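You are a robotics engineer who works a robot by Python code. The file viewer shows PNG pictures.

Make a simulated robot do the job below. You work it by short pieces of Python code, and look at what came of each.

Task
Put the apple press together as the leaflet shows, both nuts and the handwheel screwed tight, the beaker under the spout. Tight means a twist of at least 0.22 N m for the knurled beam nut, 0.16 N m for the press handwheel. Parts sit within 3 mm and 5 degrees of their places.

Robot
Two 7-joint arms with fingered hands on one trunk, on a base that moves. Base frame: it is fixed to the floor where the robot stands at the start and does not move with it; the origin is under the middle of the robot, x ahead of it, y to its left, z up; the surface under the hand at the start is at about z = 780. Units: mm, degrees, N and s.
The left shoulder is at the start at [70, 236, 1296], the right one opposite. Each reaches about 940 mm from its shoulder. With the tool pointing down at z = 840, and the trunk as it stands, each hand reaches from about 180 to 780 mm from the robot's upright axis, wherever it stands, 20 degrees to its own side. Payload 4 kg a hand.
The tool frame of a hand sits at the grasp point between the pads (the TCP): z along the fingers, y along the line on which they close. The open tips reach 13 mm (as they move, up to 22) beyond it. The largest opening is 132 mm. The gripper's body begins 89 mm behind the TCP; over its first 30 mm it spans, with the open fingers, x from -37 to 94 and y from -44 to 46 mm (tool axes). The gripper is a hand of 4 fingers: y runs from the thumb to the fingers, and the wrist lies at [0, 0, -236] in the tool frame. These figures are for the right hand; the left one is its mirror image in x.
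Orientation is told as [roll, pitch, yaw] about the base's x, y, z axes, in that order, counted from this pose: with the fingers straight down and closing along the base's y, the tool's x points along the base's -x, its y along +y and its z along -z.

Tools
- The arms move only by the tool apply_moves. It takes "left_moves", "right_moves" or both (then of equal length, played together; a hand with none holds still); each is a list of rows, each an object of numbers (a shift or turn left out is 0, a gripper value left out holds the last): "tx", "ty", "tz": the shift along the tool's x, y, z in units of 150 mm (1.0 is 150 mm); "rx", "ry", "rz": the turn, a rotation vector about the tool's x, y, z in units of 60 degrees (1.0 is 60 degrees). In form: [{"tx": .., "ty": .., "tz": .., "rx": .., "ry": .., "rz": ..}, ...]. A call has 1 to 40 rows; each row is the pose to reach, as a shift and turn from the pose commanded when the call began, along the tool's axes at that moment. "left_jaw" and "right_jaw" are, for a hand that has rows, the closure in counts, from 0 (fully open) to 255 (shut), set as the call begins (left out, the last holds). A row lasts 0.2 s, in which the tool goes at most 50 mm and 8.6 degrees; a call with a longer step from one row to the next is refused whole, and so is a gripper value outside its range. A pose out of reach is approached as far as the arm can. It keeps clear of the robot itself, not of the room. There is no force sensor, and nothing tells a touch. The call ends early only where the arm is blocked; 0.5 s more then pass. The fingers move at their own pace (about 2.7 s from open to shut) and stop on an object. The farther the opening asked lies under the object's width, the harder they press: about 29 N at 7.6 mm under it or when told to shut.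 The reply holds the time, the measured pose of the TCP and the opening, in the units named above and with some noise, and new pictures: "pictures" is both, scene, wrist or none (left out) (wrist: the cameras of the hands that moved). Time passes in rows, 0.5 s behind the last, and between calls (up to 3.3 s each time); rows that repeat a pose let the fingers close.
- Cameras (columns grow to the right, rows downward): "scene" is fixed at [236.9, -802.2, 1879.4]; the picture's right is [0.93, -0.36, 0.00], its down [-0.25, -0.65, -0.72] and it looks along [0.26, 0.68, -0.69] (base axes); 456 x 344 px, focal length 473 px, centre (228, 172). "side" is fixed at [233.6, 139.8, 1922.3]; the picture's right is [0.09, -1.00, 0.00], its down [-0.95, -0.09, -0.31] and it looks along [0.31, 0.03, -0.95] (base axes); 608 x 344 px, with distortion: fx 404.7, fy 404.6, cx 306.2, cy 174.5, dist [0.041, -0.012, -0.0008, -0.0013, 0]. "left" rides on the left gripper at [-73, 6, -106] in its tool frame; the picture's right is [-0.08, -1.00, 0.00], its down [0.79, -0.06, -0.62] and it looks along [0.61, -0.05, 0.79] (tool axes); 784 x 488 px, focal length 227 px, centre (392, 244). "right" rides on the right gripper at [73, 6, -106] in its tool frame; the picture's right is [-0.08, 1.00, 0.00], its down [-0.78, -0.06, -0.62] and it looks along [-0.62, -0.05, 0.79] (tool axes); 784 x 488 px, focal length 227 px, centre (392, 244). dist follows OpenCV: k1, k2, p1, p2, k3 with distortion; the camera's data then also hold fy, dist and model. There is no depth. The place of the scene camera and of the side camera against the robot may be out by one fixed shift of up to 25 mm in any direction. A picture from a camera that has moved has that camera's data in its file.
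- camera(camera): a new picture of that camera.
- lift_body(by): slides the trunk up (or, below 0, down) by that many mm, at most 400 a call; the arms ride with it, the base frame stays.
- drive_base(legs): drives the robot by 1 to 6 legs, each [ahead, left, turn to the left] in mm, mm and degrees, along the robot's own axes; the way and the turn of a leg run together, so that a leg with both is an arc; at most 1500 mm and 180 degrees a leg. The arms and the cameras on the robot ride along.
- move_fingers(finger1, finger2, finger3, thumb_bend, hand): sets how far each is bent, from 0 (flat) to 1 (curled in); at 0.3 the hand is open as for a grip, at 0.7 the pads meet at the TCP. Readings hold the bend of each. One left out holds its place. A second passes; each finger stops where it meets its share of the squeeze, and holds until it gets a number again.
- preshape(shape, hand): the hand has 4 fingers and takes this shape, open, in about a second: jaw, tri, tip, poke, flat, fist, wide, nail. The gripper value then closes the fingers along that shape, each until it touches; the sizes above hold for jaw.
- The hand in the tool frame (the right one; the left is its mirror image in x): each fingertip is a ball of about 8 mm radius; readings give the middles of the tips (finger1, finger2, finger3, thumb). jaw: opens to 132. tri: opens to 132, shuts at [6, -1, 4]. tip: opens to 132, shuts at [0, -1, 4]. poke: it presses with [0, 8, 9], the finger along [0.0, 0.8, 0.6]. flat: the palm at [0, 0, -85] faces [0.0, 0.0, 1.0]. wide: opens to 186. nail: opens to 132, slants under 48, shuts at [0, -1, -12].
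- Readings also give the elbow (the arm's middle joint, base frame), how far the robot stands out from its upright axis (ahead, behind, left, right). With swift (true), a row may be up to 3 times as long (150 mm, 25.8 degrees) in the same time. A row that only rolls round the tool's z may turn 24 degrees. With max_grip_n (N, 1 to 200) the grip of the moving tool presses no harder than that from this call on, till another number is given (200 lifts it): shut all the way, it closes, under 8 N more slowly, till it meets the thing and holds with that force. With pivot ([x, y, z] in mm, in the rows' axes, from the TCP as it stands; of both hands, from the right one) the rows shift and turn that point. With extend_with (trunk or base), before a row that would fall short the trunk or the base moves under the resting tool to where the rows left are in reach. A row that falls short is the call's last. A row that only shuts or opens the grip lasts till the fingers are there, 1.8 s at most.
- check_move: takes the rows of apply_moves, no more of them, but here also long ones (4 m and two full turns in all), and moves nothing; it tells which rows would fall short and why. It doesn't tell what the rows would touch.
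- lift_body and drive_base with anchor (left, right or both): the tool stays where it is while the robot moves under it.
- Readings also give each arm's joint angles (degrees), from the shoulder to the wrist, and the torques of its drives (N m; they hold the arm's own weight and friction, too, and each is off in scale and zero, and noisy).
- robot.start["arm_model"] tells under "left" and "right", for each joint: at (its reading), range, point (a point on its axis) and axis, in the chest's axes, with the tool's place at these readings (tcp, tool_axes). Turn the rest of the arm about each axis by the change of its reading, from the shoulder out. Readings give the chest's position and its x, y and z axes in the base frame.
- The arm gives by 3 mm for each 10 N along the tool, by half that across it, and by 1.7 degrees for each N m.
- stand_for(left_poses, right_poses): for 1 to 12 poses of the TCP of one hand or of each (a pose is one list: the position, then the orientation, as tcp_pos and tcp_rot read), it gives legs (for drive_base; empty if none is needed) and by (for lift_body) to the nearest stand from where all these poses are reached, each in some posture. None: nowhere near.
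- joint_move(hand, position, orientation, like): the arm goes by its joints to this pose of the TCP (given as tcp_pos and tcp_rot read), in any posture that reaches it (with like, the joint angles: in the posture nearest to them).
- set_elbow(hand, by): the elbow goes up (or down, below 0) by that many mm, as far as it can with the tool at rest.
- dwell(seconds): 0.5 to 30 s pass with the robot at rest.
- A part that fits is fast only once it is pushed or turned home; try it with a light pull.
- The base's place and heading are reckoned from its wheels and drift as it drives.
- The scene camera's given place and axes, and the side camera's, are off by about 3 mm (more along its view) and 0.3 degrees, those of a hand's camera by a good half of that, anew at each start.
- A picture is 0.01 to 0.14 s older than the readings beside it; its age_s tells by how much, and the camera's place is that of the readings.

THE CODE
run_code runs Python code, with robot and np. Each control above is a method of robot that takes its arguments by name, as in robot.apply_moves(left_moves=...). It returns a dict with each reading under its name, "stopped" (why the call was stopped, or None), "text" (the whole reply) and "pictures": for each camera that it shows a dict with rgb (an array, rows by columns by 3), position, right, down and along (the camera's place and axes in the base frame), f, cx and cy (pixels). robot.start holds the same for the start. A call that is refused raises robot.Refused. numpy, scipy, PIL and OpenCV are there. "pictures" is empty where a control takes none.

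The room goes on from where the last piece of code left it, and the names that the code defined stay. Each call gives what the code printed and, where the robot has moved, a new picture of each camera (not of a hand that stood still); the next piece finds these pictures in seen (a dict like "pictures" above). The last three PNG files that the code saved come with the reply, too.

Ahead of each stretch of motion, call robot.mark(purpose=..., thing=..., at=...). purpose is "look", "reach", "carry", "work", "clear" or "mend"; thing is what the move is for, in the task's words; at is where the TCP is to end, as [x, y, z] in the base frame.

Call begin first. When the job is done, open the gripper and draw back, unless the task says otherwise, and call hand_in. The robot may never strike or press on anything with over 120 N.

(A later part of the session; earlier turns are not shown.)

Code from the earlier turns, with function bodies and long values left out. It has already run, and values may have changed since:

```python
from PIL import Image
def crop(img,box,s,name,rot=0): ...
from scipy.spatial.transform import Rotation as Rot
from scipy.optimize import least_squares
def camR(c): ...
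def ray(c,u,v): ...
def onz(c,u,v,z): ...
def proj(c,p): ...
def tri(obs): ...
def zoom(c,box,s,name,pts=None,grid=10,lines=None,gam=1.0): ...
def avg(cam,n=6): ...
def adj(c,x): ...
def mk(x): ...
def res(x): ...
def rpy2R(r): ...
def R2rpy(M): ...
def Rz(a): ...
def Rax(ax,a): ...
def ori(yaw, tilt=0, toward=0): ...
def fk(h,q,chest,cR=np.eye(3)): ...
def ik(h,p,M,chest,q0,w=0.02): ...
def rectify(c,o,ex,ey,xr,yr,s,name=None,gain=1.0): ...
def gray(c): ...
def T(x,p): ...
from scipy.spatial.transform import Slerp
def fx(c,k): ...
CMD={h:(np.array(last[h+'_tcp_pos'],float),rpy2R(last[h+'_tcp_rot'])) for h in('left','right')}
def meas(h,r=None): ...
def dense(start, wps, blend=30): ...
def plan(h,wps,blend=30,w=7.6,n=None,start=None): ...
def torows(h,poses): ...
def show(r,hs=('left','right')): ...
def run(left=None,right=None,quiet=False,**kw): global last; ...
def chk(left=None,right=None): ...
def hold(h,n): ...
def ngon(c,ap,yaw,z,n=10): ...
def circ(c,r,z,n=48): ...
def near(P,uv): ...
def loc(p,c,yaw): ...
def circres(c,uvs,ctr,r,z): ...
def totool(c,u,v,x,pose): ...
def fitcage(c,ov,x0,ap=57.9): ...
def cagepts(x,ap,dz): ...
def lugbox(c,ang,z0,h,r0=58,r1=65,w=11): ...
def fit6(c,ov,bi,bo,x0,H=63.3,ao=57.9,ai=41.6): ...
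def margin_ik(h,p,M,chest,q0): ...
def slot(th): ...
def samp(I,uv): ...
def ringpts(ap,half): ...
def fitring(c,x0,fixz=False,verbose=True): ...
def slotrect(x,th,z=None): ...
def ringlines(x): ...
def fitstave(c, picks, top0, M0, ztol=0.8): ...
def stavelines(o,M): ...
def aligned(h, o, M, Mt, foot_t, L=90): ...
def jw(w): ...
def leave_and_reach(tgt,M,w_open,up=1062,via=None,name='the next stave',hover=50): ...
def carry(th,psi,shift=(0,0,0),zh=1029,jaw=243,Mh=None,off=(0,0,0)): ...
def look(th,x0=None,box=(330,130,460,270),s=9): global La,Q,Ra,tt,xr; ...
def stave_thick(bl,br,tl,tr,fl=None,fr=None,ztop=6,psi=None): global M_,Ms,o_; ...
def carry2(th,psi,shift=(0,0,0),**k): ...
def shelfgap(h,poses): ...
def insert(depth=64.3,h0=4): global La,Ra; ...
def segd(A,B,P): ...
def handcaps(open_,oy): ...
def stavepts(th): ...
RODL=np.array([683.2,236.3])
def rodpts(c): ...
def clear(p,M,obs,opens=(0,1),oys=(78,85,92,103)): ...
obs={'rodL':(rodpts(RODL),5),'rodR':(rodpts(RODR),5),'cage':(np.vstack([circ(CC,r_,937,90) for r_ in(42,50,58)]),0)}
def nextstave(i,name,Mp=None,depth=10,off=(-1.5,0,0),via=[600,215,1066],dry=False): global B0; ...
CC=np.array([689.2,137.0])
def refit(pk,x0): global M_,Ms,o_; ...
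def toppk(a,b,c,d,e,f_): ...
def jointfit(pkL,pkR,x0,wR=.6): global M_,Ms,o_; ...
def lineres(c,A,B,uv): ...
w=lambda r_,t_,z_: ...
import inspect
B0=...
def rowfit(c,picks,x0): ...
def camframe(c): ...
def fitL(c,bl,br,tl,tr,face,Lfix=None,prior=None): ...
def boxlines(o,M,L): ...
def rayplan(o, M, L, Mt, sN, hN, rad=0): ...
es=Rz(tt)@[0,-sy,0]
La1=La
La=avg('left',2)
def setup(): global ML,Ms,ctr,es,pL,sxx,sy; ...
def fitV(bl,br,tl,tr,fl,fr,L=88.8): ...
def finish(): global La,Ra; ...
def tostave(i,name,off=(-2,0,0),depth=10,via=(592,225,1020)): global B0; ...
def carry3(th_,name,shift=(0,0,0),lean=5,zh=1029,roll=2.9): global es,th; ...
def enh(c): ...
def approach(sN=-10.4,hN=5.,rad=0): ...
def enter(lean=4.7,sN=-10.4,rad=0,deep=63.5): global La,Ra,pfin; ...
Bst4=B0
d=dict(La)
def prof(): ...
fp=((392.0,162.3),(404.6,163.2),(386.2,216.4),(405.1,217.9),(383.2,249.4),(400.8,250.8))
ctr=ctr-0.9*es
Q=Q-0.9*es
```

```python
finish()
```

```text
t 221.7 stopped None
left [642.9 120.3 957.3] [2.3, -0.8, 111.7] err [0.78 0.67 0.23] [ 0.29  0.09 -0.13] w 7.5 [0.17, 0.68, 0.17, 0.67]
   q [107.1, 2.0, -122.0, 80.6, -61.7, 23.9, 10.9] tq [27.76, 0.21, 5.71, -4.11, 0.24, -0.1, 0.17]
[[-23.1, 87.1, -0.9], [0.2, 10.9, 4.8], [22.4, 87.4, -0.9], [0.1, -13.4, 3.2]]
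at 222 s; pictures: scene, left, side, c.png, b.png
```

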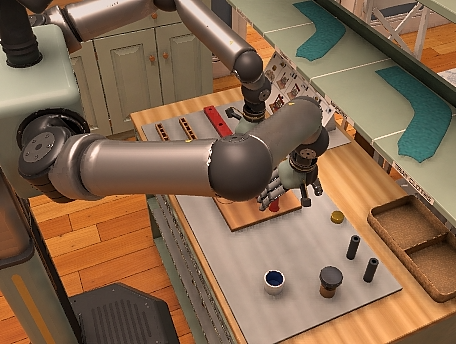

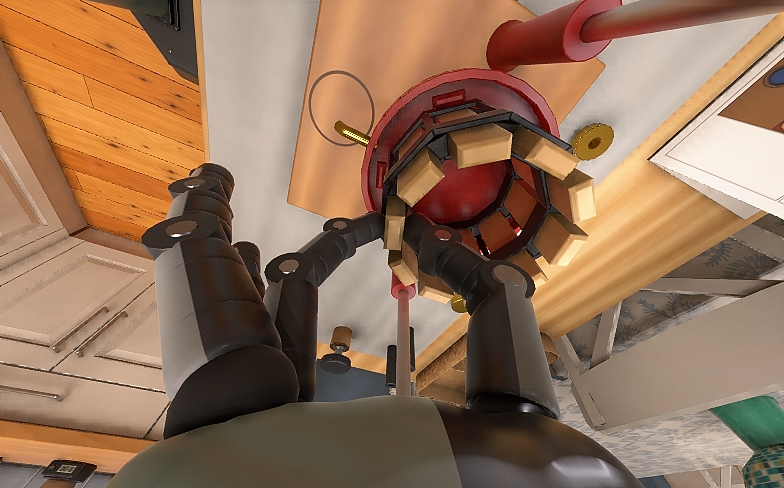

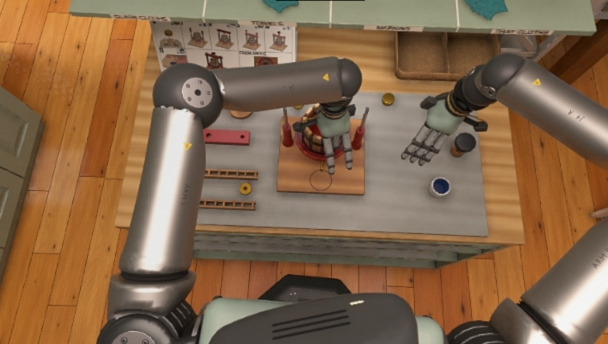

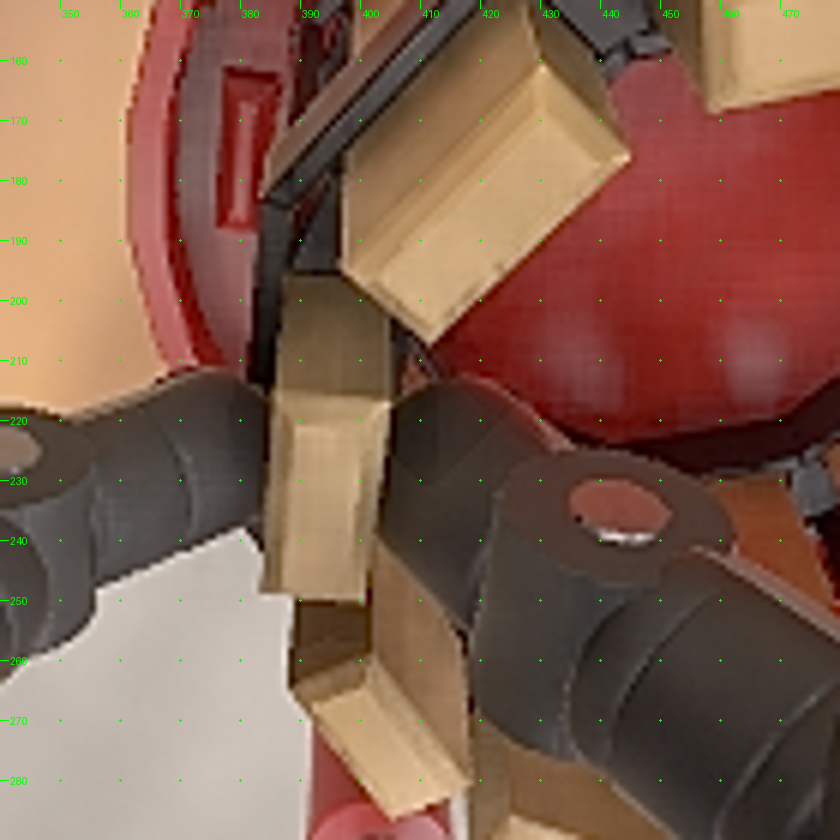

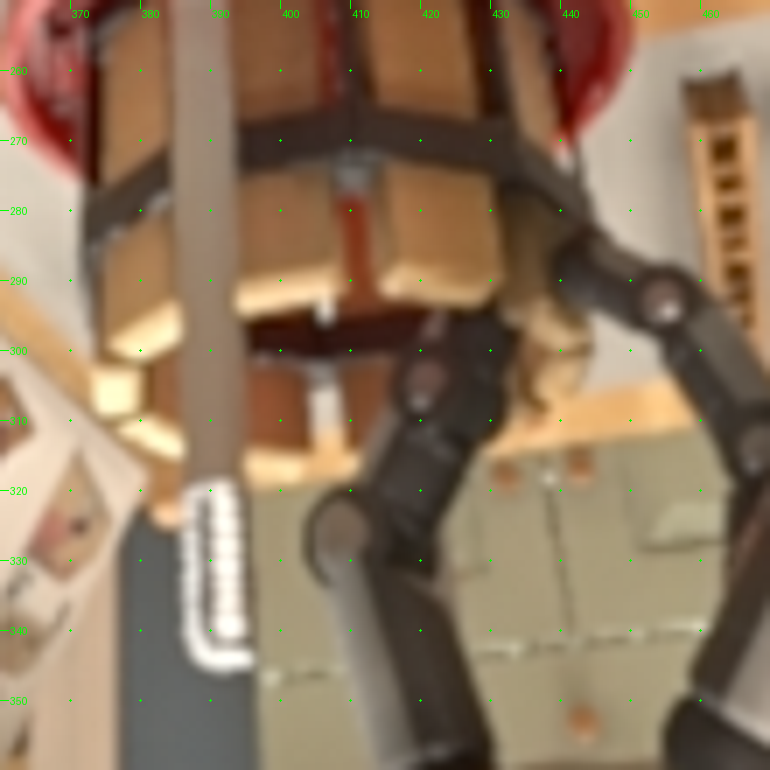

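```python
obs['s201']=(stavepts(201),0)
zoom(La1,(500,110,590,220),8,'a.png',grid=10,gam=.8)
zoom(Bst4,(615,60,784,205),6,'b.png',grid=10,gam=.8)
```

```text
at 222 s; pictures: a.png, b.png
```

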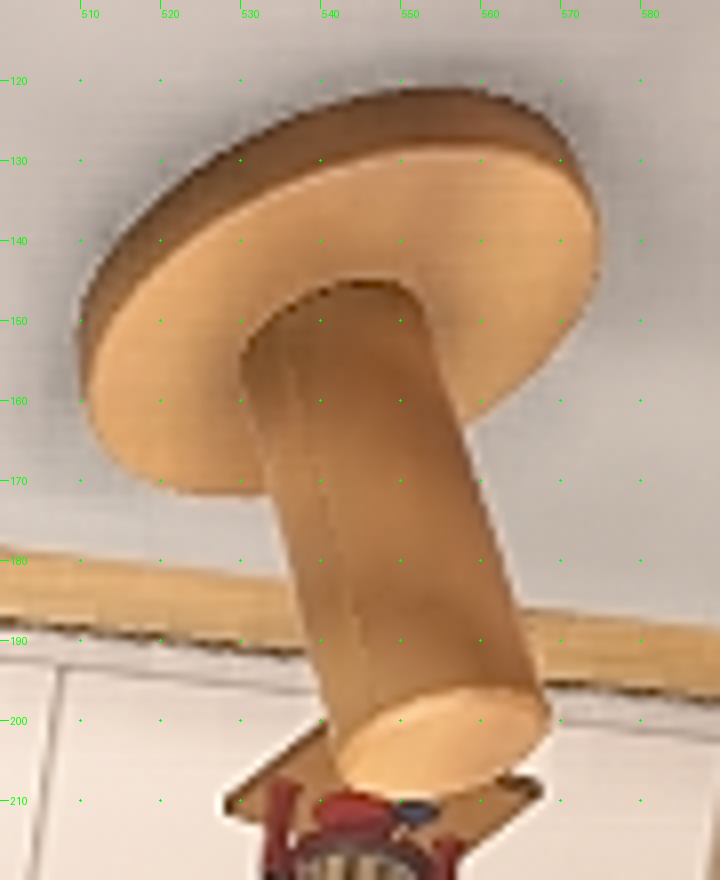

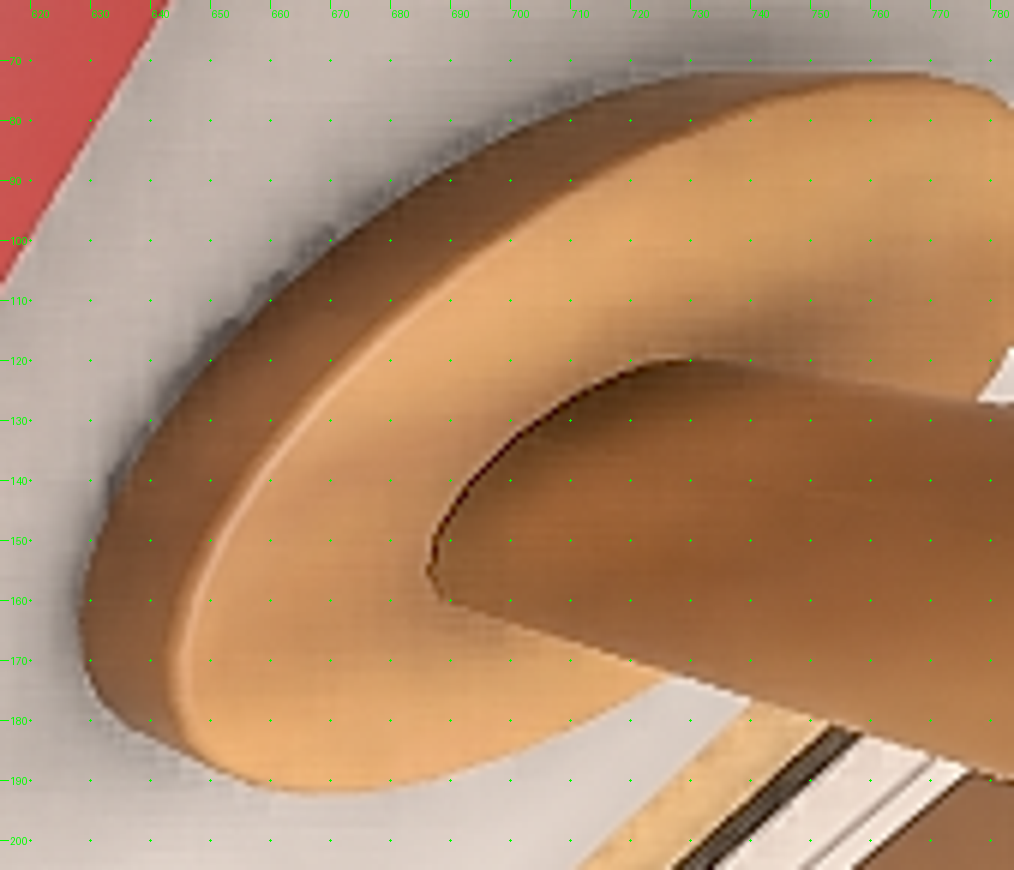

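```python
A_top=[(511,159),(520,143),(540,130.8),(556,127.8),(570,131.5),(574.8,140),(570,152.5),(560,162),(520,170.8),(528,171.8)]
A_bot=[(510,149),(520,133.5),(540,122.8),(555,120.7),(567,124)]
A_sb=[(530.3,154),(535,148.5),(545,145),(551,146.5)]
A_st=[(542.3,205),(550,198),(560,195.7),(568.5,199),(562,206.8),(551,209.8)]
B_top=[(643.5,170),(650,151),(670,123),(700,98),(730,81),(760,72),(778,75),(668,192),(700,184.5),(720,175.5)]
B_bot=[(628,163),(640,131),(660,108),(690,86),(720,73.5)]
B_sb=[(686,155),(700,133),(715,123),(728,119.8)]
def f(x):
    c=x[:2];z0,z1,z2,R,r_=x[2:]
    return np.r_[circres(La1,A_top,c,R,z1),circres(La1,A_bot,c,R,z0),circres(La1,A_sb,c,r_,z1),circres(La1,A_st,c,r_,z2),
                 .6*circres(Bst4,B_top,c,R,z1),.6*circres(Bst4,B_bot,c,R,z0),.6*circres(Bst4,B_sb,c,r_,z1)]
s_=least_squares(f,[790,390,790,802,896,37.5,14]);print(s_.x,np.sqrt(np.mean(s_.fun**2)));print(s_.fun.round(1))
def g(x): return f(np.r_[x[:2],790,x[2:]])
s2=least_squares(g,[790,390,802,896,37.5,14]);print(s2.x,np.sqrt(np.mean(s2.fun**2)))
PL=s_.x
```

```text
[788.41 391.37 798.39 813.52 900.32  38.11  13.36] 0.6184968835985449
[ 0.1  0.7  1.2  1.2  0.7 -0.1 -0.7 -0.6 -0.7 -1.1  0.2  1.   0.8  0.5  0.5  0.4  0.6  0.4  0.2  0.1  0.4  0.4  0.3  0.4  0.5 -0.7 -1.  -0.6 -0.6 -0.2  0.6  0.3 -0.1 -0.3  0.1 -1.2 -0.6 -0.3 -0.1
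  0.3 -1.1 -1.  -0.5  0.1]
[791.12 392.47 811.02 898.7   37.36  13.46] 1.45448611037403
at 222 s; pictures: none, as the robot has not moved
```

```python
def handcaps(open_,oy):
    o=open_
    th_=[(0,-13-7*o,3.5),(0,-24-6*o,-16),(0,-45-4*o,-42),(0,-40,-85)];f2=[(0,11+8*o,5),(0,25+6*o,-15),(0,43+4.5*o,-42),(0,40,-85)]
    t=(oy-78)/25;caps={'th':th_,'f2':f2}
    for x in(-23,23): caps['f%d'%x]=[(x,oy,4-16*t),(x,75+19*t,-19-12*t),(x,66+10*t,-48-5*t),(x,40,-85)]
    out=[]
    for k,c in caps.items():
        for i,rr in enumerate((8.7,10.5,12)): out.append((k+str(i),np.array(c[i],float),np.array(c[i+1],float),rr))
    out+=[('palm',np.array([-20,-25,-108.]),np.array([-20,25,-108.]),22),('palm',np.array([18,-25,-108.]),np.array([18,25,-108.]),22),('cam',np.array([-40,6,-110.]),np.array([-79,6,-110.]),17)]
    return out
def pathclear(pl,opens=(1,),oys=(80,100),ob=None):
    mins={}
    for p,M in pl:
        for k,v in clear(p,M,ob or obs,opens=opens,oys=oys).items():
            if k not in mins or v[0]<mins[k][0]: mins[k]=(float(v[0]),v[1])
    return {k:v for k,v in mins.items() if v[0]<25}
Mp=ori(135,25,-45)
tg=np.array([790,391,898-12.])-Mp@[0,0,4];pre=tg-Mp@[0,0,30]+[0,0,22]
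p0,M0=CMD['left'];sl=Slerp([0,1],Rot.from_matrix([M0,Mp]))
pl=hold('left',2)+plan('left',[(p0+[0,0,25],M0,14),(p0+[0,8,70],M0),([645,185,1066],sl(.3).as_matrix()),([680,295,1064],sl(.7).as_matrix()),(pre+[-25,5,45],Mp),(pre,Mp,20)],blend=30)
print(len(pl),shelfgap('left',pl),shelfgap('left',[(tg,Mp)]),pathclear(pl[3:],opens=(2.6,)),robot.check_move(left_moves=torows('left',pl))['text'][:22],pre)
pe=np.array([688.5,136.5,872+106-12.])-Mp@[0,0,4]
print(pathclear([(pe,Mp)],opens=(1,2.6)))
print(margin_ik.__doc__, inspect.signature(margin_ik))
```

```text
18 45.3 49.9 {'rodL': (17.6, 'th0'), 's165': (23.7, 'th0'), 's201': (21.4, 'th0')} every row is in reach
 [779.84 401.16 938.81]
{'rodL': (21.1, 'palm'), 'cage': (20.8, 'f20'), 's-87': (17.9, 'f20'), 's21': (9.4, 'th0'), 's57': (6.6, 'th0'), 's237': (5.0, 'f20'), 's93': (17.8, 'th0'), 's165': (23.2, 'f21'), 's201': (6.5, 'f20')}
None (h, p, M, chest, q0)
at 222 s; pictures: scene, side
```

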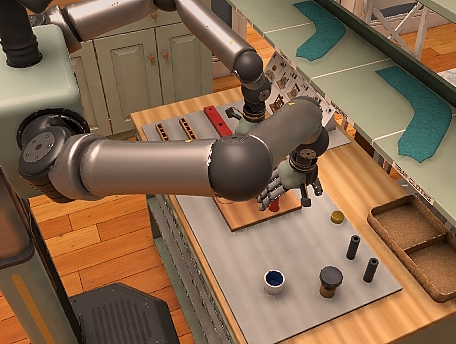

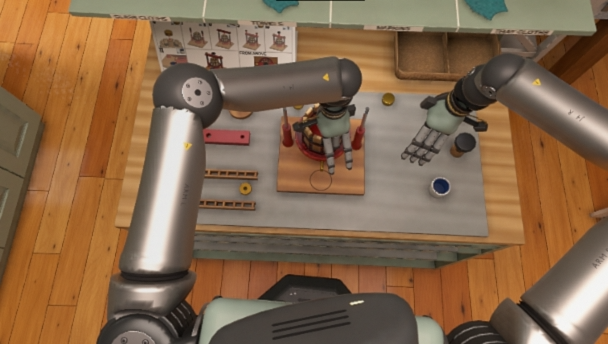

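```python
robot.mark(purpose="reach",thing="press plate",at=tg.round().tolist())
r=run(pl,left_jaw=jw(47))
B0=avg('left',3);zoom(B0,(320,70,470,270),5,'a.png',grid=10,gam=.8)
zoom(avg('right',3),(350,230,470,350),7,'b.png',grid=10,gam=.7)
print(r['left_fingertips'])
```

```text
t 227.7 stopped None
left [780.3 399.2 938.7] [-0.1, 25.0, 135.0] err [ 0.46 -1.96 -0.11] [ 0.06 -0.06  0.04] w 46.1 [0.0, 0.56, 0.01, 0.56]
   q [100.3, 43.8, -122.4, 78.0, -41.0, 15.4, -4.1] tq [26.53, -2.42, 8.24, -2.71, 0.93, -0.25, 0.12]
[[-23.4, 103.8, -12.3], [0.2, 32.1, 4.8], [23.2, 102.0, -12.6], [0.1, -33.5, 3.0]]
at 228 s; pictures: scene, left, side, a.png, b.png
```

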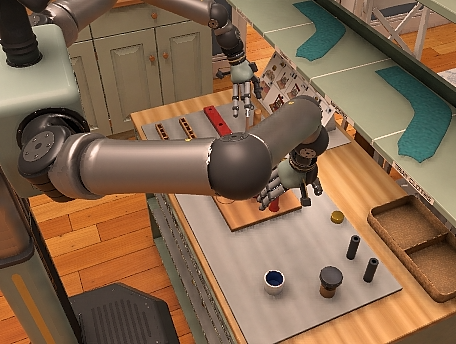

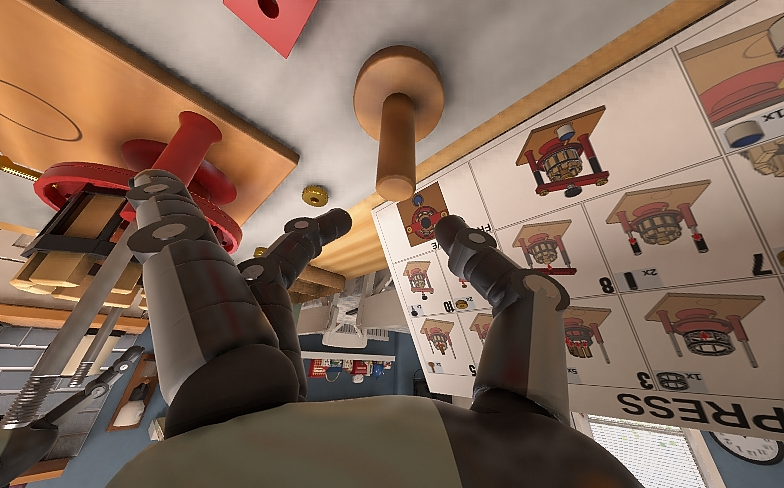

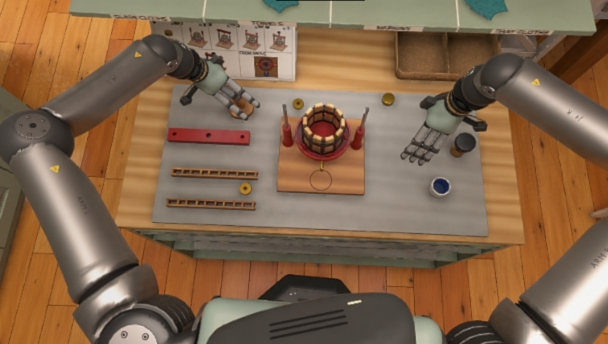

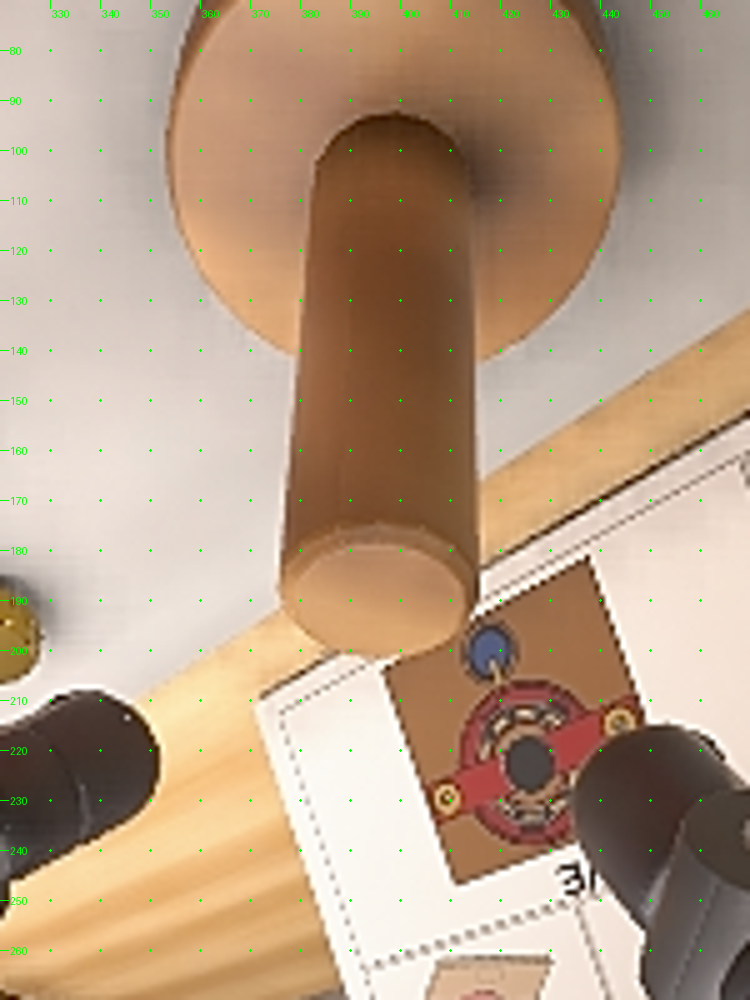

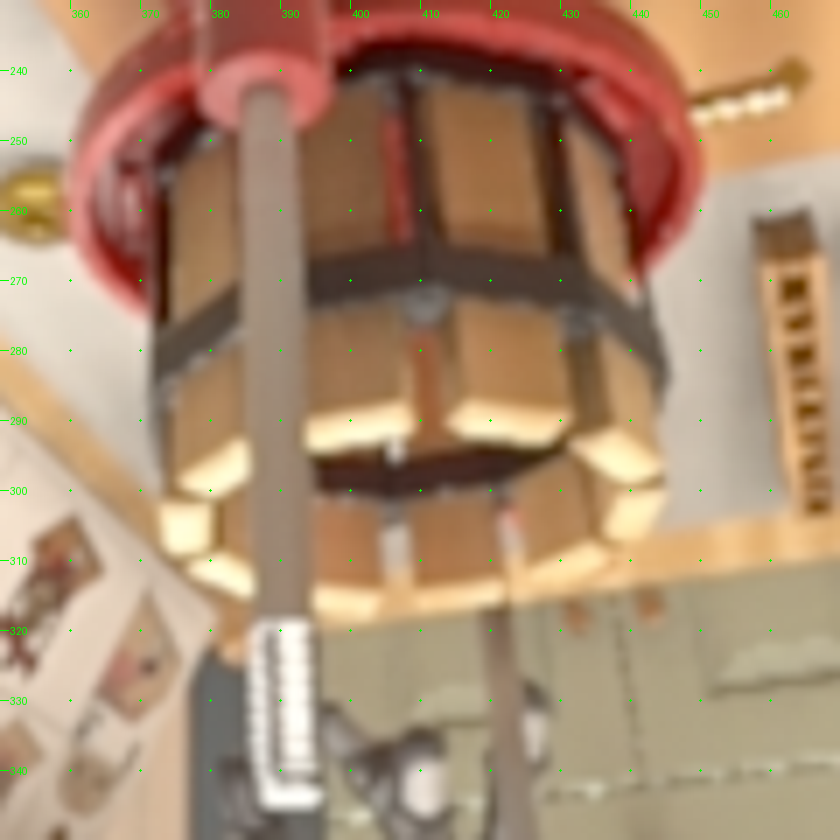

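```python
Bpl=B0
zoom(Bpl,(345,35,455,150),8,'a.png',grid=10,gam=.8)
im=Image.fromarray(Bpl['rgb'].clip(0,255).astype(np.uint8)).crop((370,30,784,440)).rotate(180);im.resize((im.width*3,im.height*3),Image.LANCZOS).save('b.png')
```

```text
at 228 s; pictures: a.png, b.png
```

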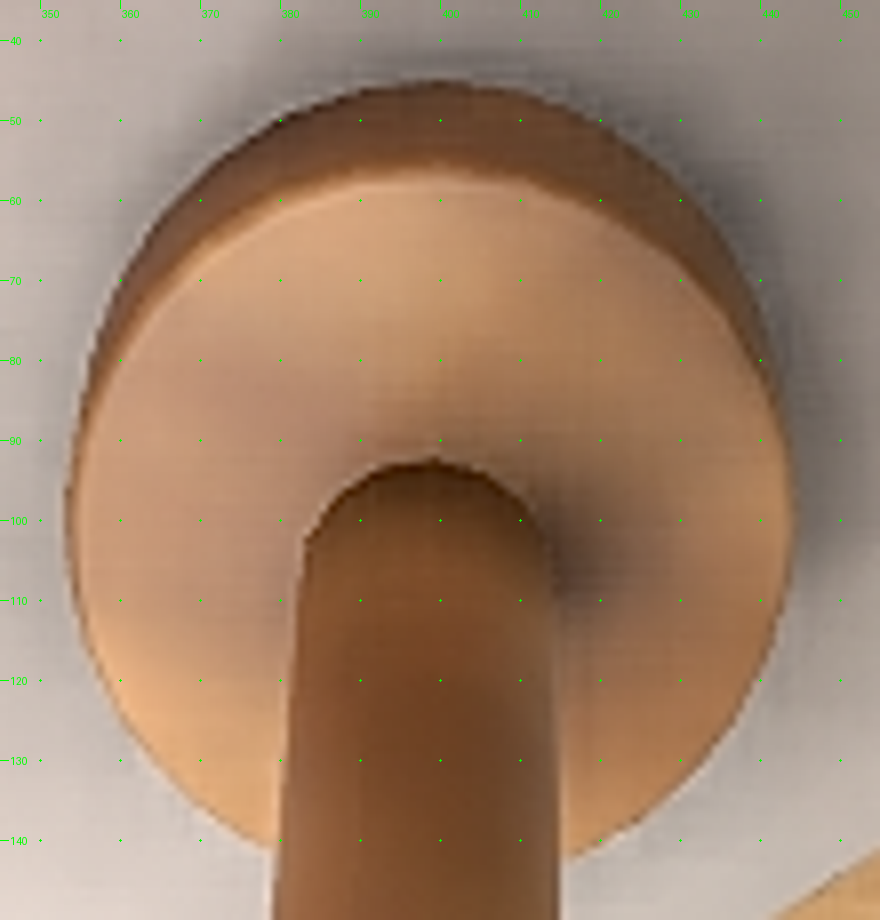

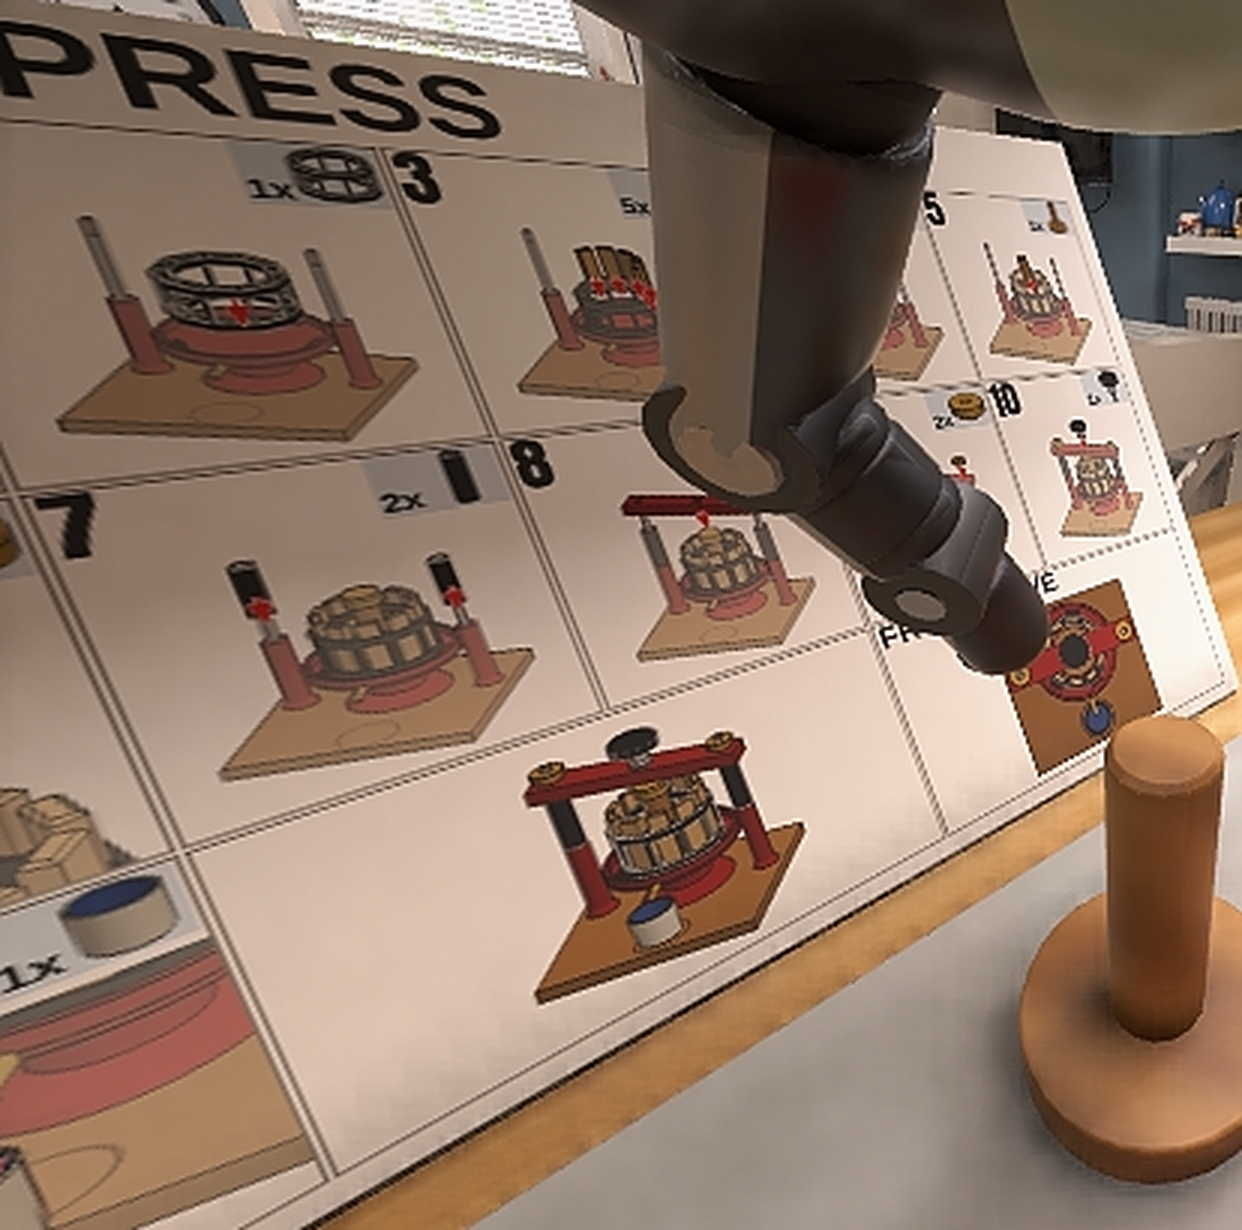

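```python
C_top=[(353.2,100),(360,77.5),(378,60.5),(398,55.5),(420,61),(438,78),(444.2,100),(440,119.5),(430,133.5),(418,141.5),(360,125),(370,136),(378,141)]
C_bot=[(362,67.5),(380,49.5),(400,44.8),(420,50.3),(436,66)]
C_sb=[(383,103),(388,96),(398,92.3),(408,95.8),(413.5,103)]
C_st=[(376,188),(383,178.3),(396,174.5),(409,179),(415.7,190)]   # lower edge of the chamfer
C_tt=[(378,189.5),(396,178.3),(413.8,191),(395,201.7)]
def shifted(c,d):
    e=dict(c);e['position']=c['position']+d[:3];R=Rot.from_rotvec(np.radians(d[3:])).as_matrix()
    for k in('right','down','along'): e[k]=R@c[k]
    return e
def f(x):
    c=x[:2];z0,z1,z2,R,r_,ch=x[2:8];a=shifted(La1,x[8:14]);b=shifted(Bst4,x[14:20]);d=Bpl
    return np.r_[circres(a,A_top,c,R,z1),circres(a,A_bot,c,R,z0),circres(a,A_sb,c,r_,z1),circres(a,A_st,c,r_-ch*.5,z2-ch*.3),
                 .6*circres(b,B_top,c,R,z1),.6*circres(b,B_bot,c,R,z0),.6*circres(b,B_sb,c,r_,z1),
                 circres(d,C_top,c,R,z1),circres(d,C_bot,c,R,z0),circres(d,C_sb,c,r_,z1),circres(d,C_st,c,r_,z2-ch),circres(d,C_tt,c,r_-ch,z2),
                 x[8:11]/4,x[11:14]/.8,x[14:17]/4,x[17:20]/.8]
s_=least_squares(f,np.r_[790,390,792,806,896,38,14,1.5,np.zeros(12)]);print(s_.x,np.sqrt(np.mean(s_.fun[:-12]**2)));PL=s_.x[:8]
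print(meas('left')[0]-CMD['left'][0])
```

```text
[789.8  394.   796.1  811.4  901.15  38.38  13.52   1.2    0.5    0.82   2.15  -0.01   0.11   0.04  -1.38   1.34  -0.57   0.07   0.03   0.2 ] 0.3112456875117937
[ 0.46 -1.96 -0.11]
at 228 s; pictures: none, as the robot has not moved
```

```python
def camtcp(c,h):
    # TCP implied by a hand camera's own stated pose
    _,M=meas(h);return c['position']-M@[(-73 if h=='left' else 73),6,-106]
print(camtcp(Bpl,'left')-meas('left')[0])
dl=CMD['left'][0]-camtcp(Bpl,'left')
tg=np.r_[PL[:2],PL[4]-12]+dl-Mp@[0,-.7,4]
r=run(plan('left',[(tg-Mp@[0,0,18]+[0,0,6],Mp,22),(tg,Mp,14)],blend=10))
B1=avg('left',3);cz=np.r_[PL[:2]]+(camtcp(B1,'left')-CMD['left'][0]+dl)[:2];dz=(camtcp(B1,'left')-CMD['left'][0]+dl)[2]
zoom(B1,(320,70,470,270),5,'a.png',grid=10,gam=.8,lines=[circ(cz,PL[6],PL[4]+dz-1.2),circ(cz,PL[5],PL[3]+dz)])
```

```text
[ 1.13  0.82 -0.31]
t 229.0 stopped None
left [786.7 394.8 893.6] [-0.1, 25.0, 135.0] err [ 0.18 -1.04  0.4 ] [ 0.06 -0.06  0.04] w 46.1 [0.0, 0.56, 0.01, 0.56]
   q [94.4, 41.0, -122.0, 73.3, -37.1, 14.6, -5.2] tq [27.54, -1.79, 7.81, -3.39, 1.02, -0.08, 0.08]
at 229 s; pictures: scene, left, side, a.png
```

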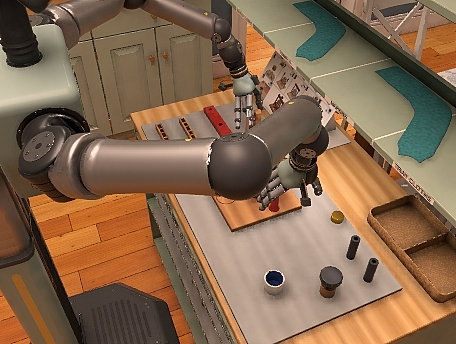

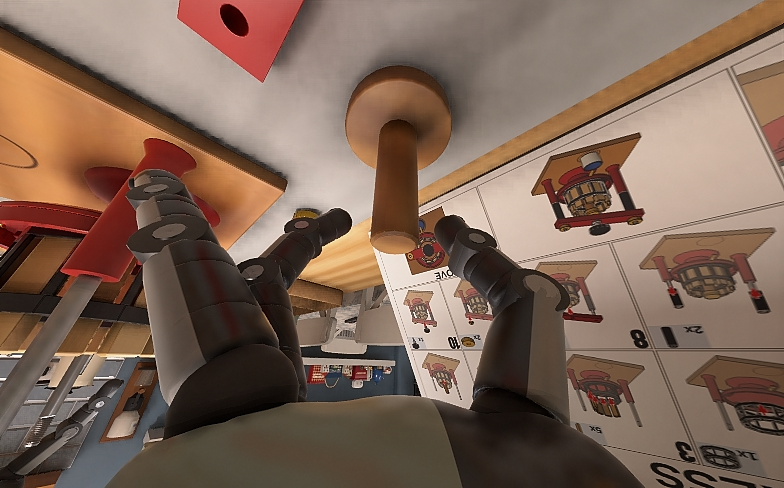

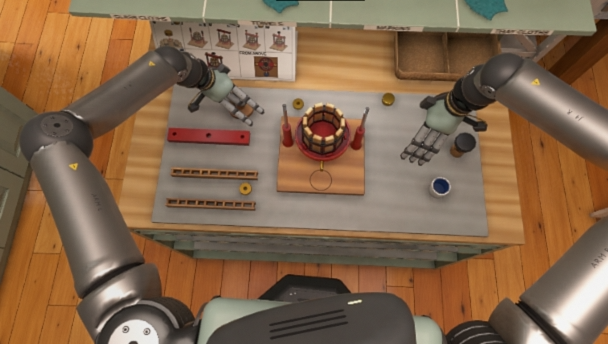

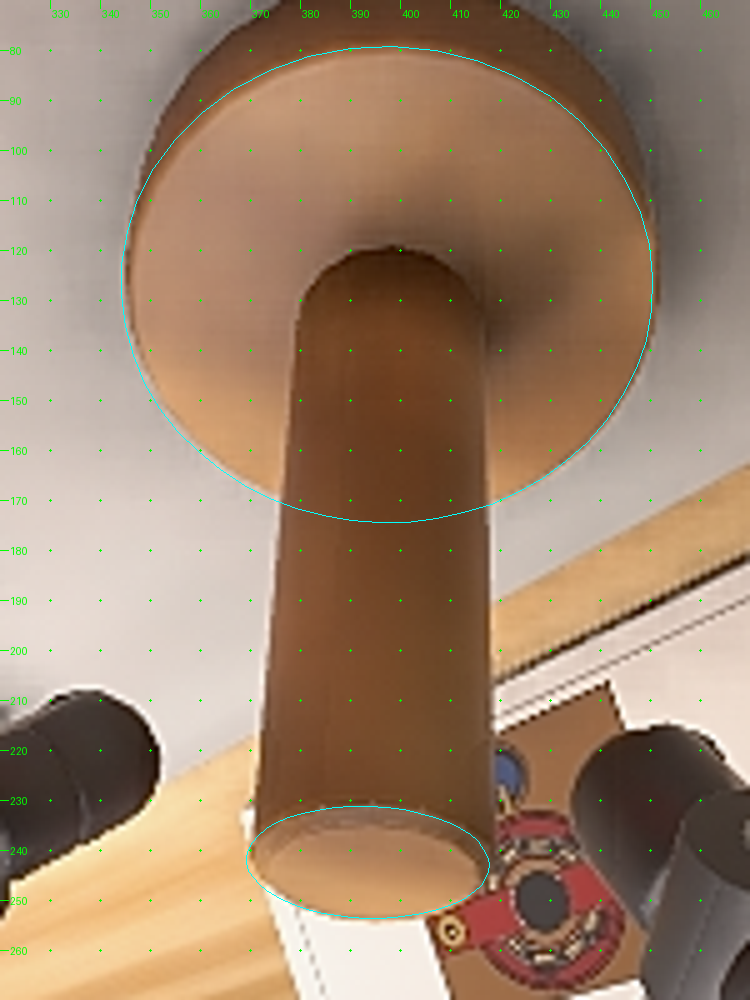

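```python
p0=CMD['left'][0]+Mp@[0,-1,0]
off=Mp@[0,-1,4]
e=np.array([689,137,1068.])-off
pl=plan('left',[(p0+[0,0,25],Mp,14),(np.array([772,335,1010.])-off,Mp),(np.array([750,236,1072.])-off,Mp),(np.array([722,160,1074.])-off,Mp),(e,Mp,22)],blend=35,start=(p0,Mp))
print(len(pl),shelfgap('left',pl),pathclear(pl),robot.check_move(left_moves=torows('left',pl))['text'][:22])
print('disc-rod',min(np.linalg.norm((p+off)[:2]-RODL) for p,M in pl)-43.4, [((p+off)[2]-94).round() for p,M in pl if np.linalg.norm((p+off)[:2]-CC)<57+40])
r=run([(p0,Mp)]*4,left_jaw=jw(18),max_grip_n=15);print(r['left_fingertips'])
B1=avg('left',2)
if 22<r['left_width']<30 and shelfgap('left',pl)>10:
    robot.mark(purpose="carry",thing="press plate into the basket",at=[688,137,970])
    r=run(pl+[pl[-1]]);print(r['left_fingertips'])
    La=avg('left',3);Ra=avg('right',3)
    zoom(La,(290,0,510,270),4,'a.png',grid=20,gam=.75);zoom(Ra,(350,260,470,410),6,'b.png',grid=10,gam=.7)
```

```text
14 22.4 {'rodL': (-1.2, 'f-230')} every row is in reach

disc-rod 20.31353791398032 [np.float64(979.0), np.float64(979.0), np.float64(978.0), np.float64(975.0), np.float64(974.0)]
t 230.8 stopped None
left [788.5 395.7 892.7] [0.0, 25.0, 135.0] err [ 1.27 -0.85 -0.5 ] [-0. -0. -0.] w 26.4 [0.16, 0.64, 0.19, 0.62]
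   q [94.3, 40.9, -122.1, 72.9, -37.1, 14.9, -5.3] tq [28.71, -1.99, 7.74, -2.99, 1.24, -0.01, 0.11]
[[-22.6, 87.7, 0.7], [-0.5, 17.7, 4.3], [23.2, 86.3, 1.1], [-0.4, -21.0, 2.8]]
t 234.8 stopped None
left [ 687.   137.  1070.3] [-0.1, 24.9, 135.0] err [-0.1  -0.49 -1.33] [0.13 0.01 0.04] w 26.0 [0.27, 0.64, 0.26, 0.62]
   q [111.4, 25.9, -107.9, 101.8, -56.4, 3.6, 33.5] tq [26.43, -1.18, 9.33, -3.17, 1.15, -0.26, 0.07]
[[-22.8, 77.4, 4.3], [-0.5, 17.7, 4.3], [22.8, 78.2, 3.8], [-0.4, -21.0, 2.8]]
at 235 s; pictures: scene, left, side, a.png, b.png
```

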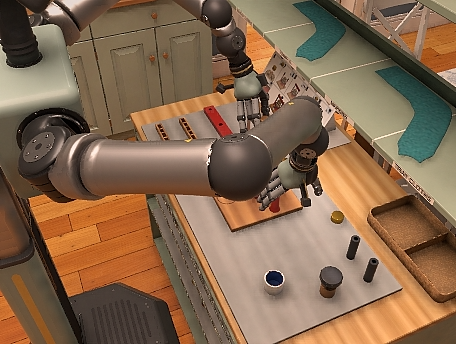

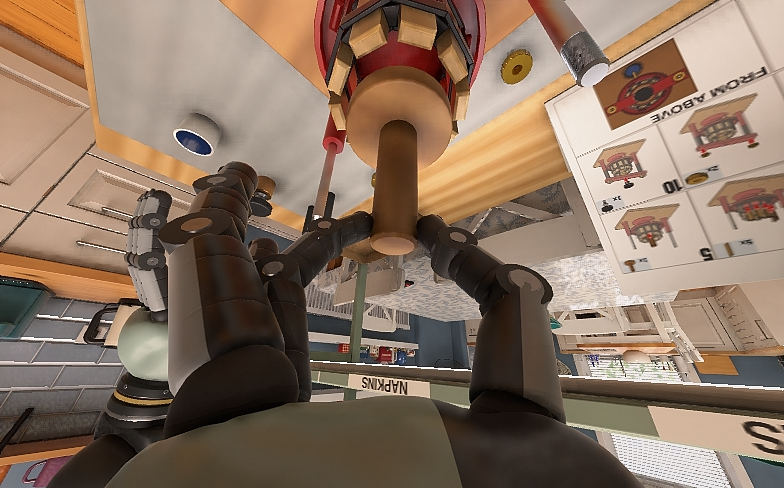

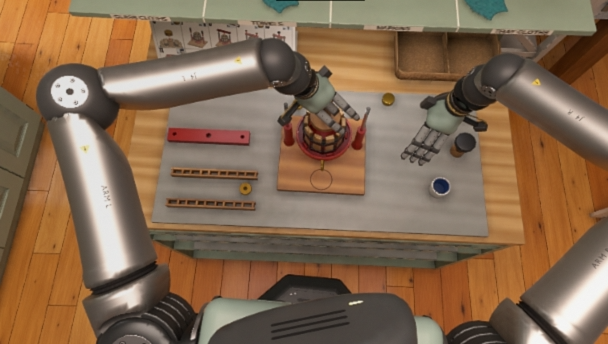

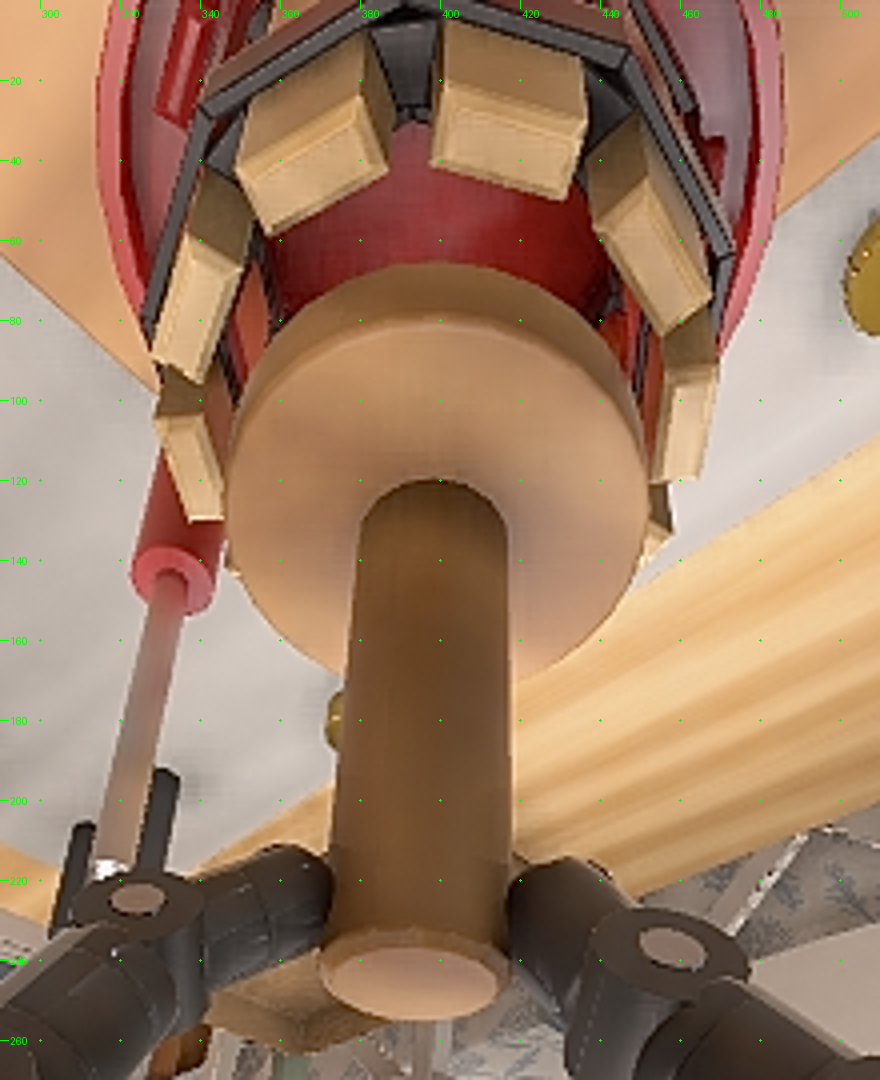

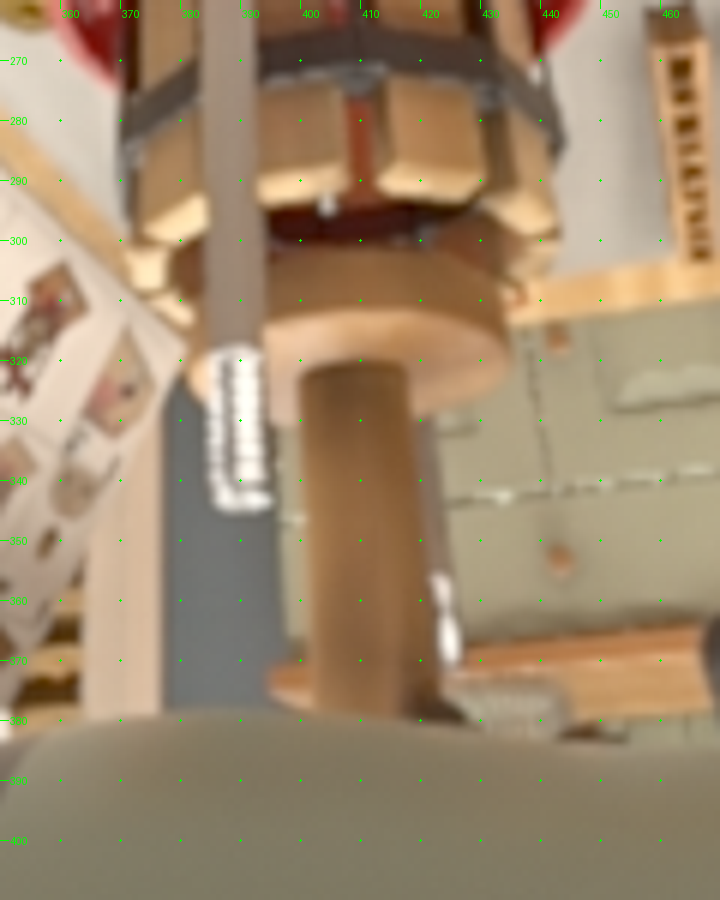

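```python
S=avg('side',4);zoom(S,(265,90,380,205),8,'a.png',grid=10)
zoom(La,(315,0,485,150),6.5,'b.png',grid=10,gam=.8)
zoom(La,(290,120,370,250),7,'c.png',grid=10,gam=.8)
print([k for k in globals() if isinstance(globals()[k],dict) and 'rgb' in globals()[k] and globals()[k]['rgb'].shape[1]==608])
```

```text
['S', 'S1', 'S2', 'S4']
at 235 s; pictures: a.png, b.png, c.png
```

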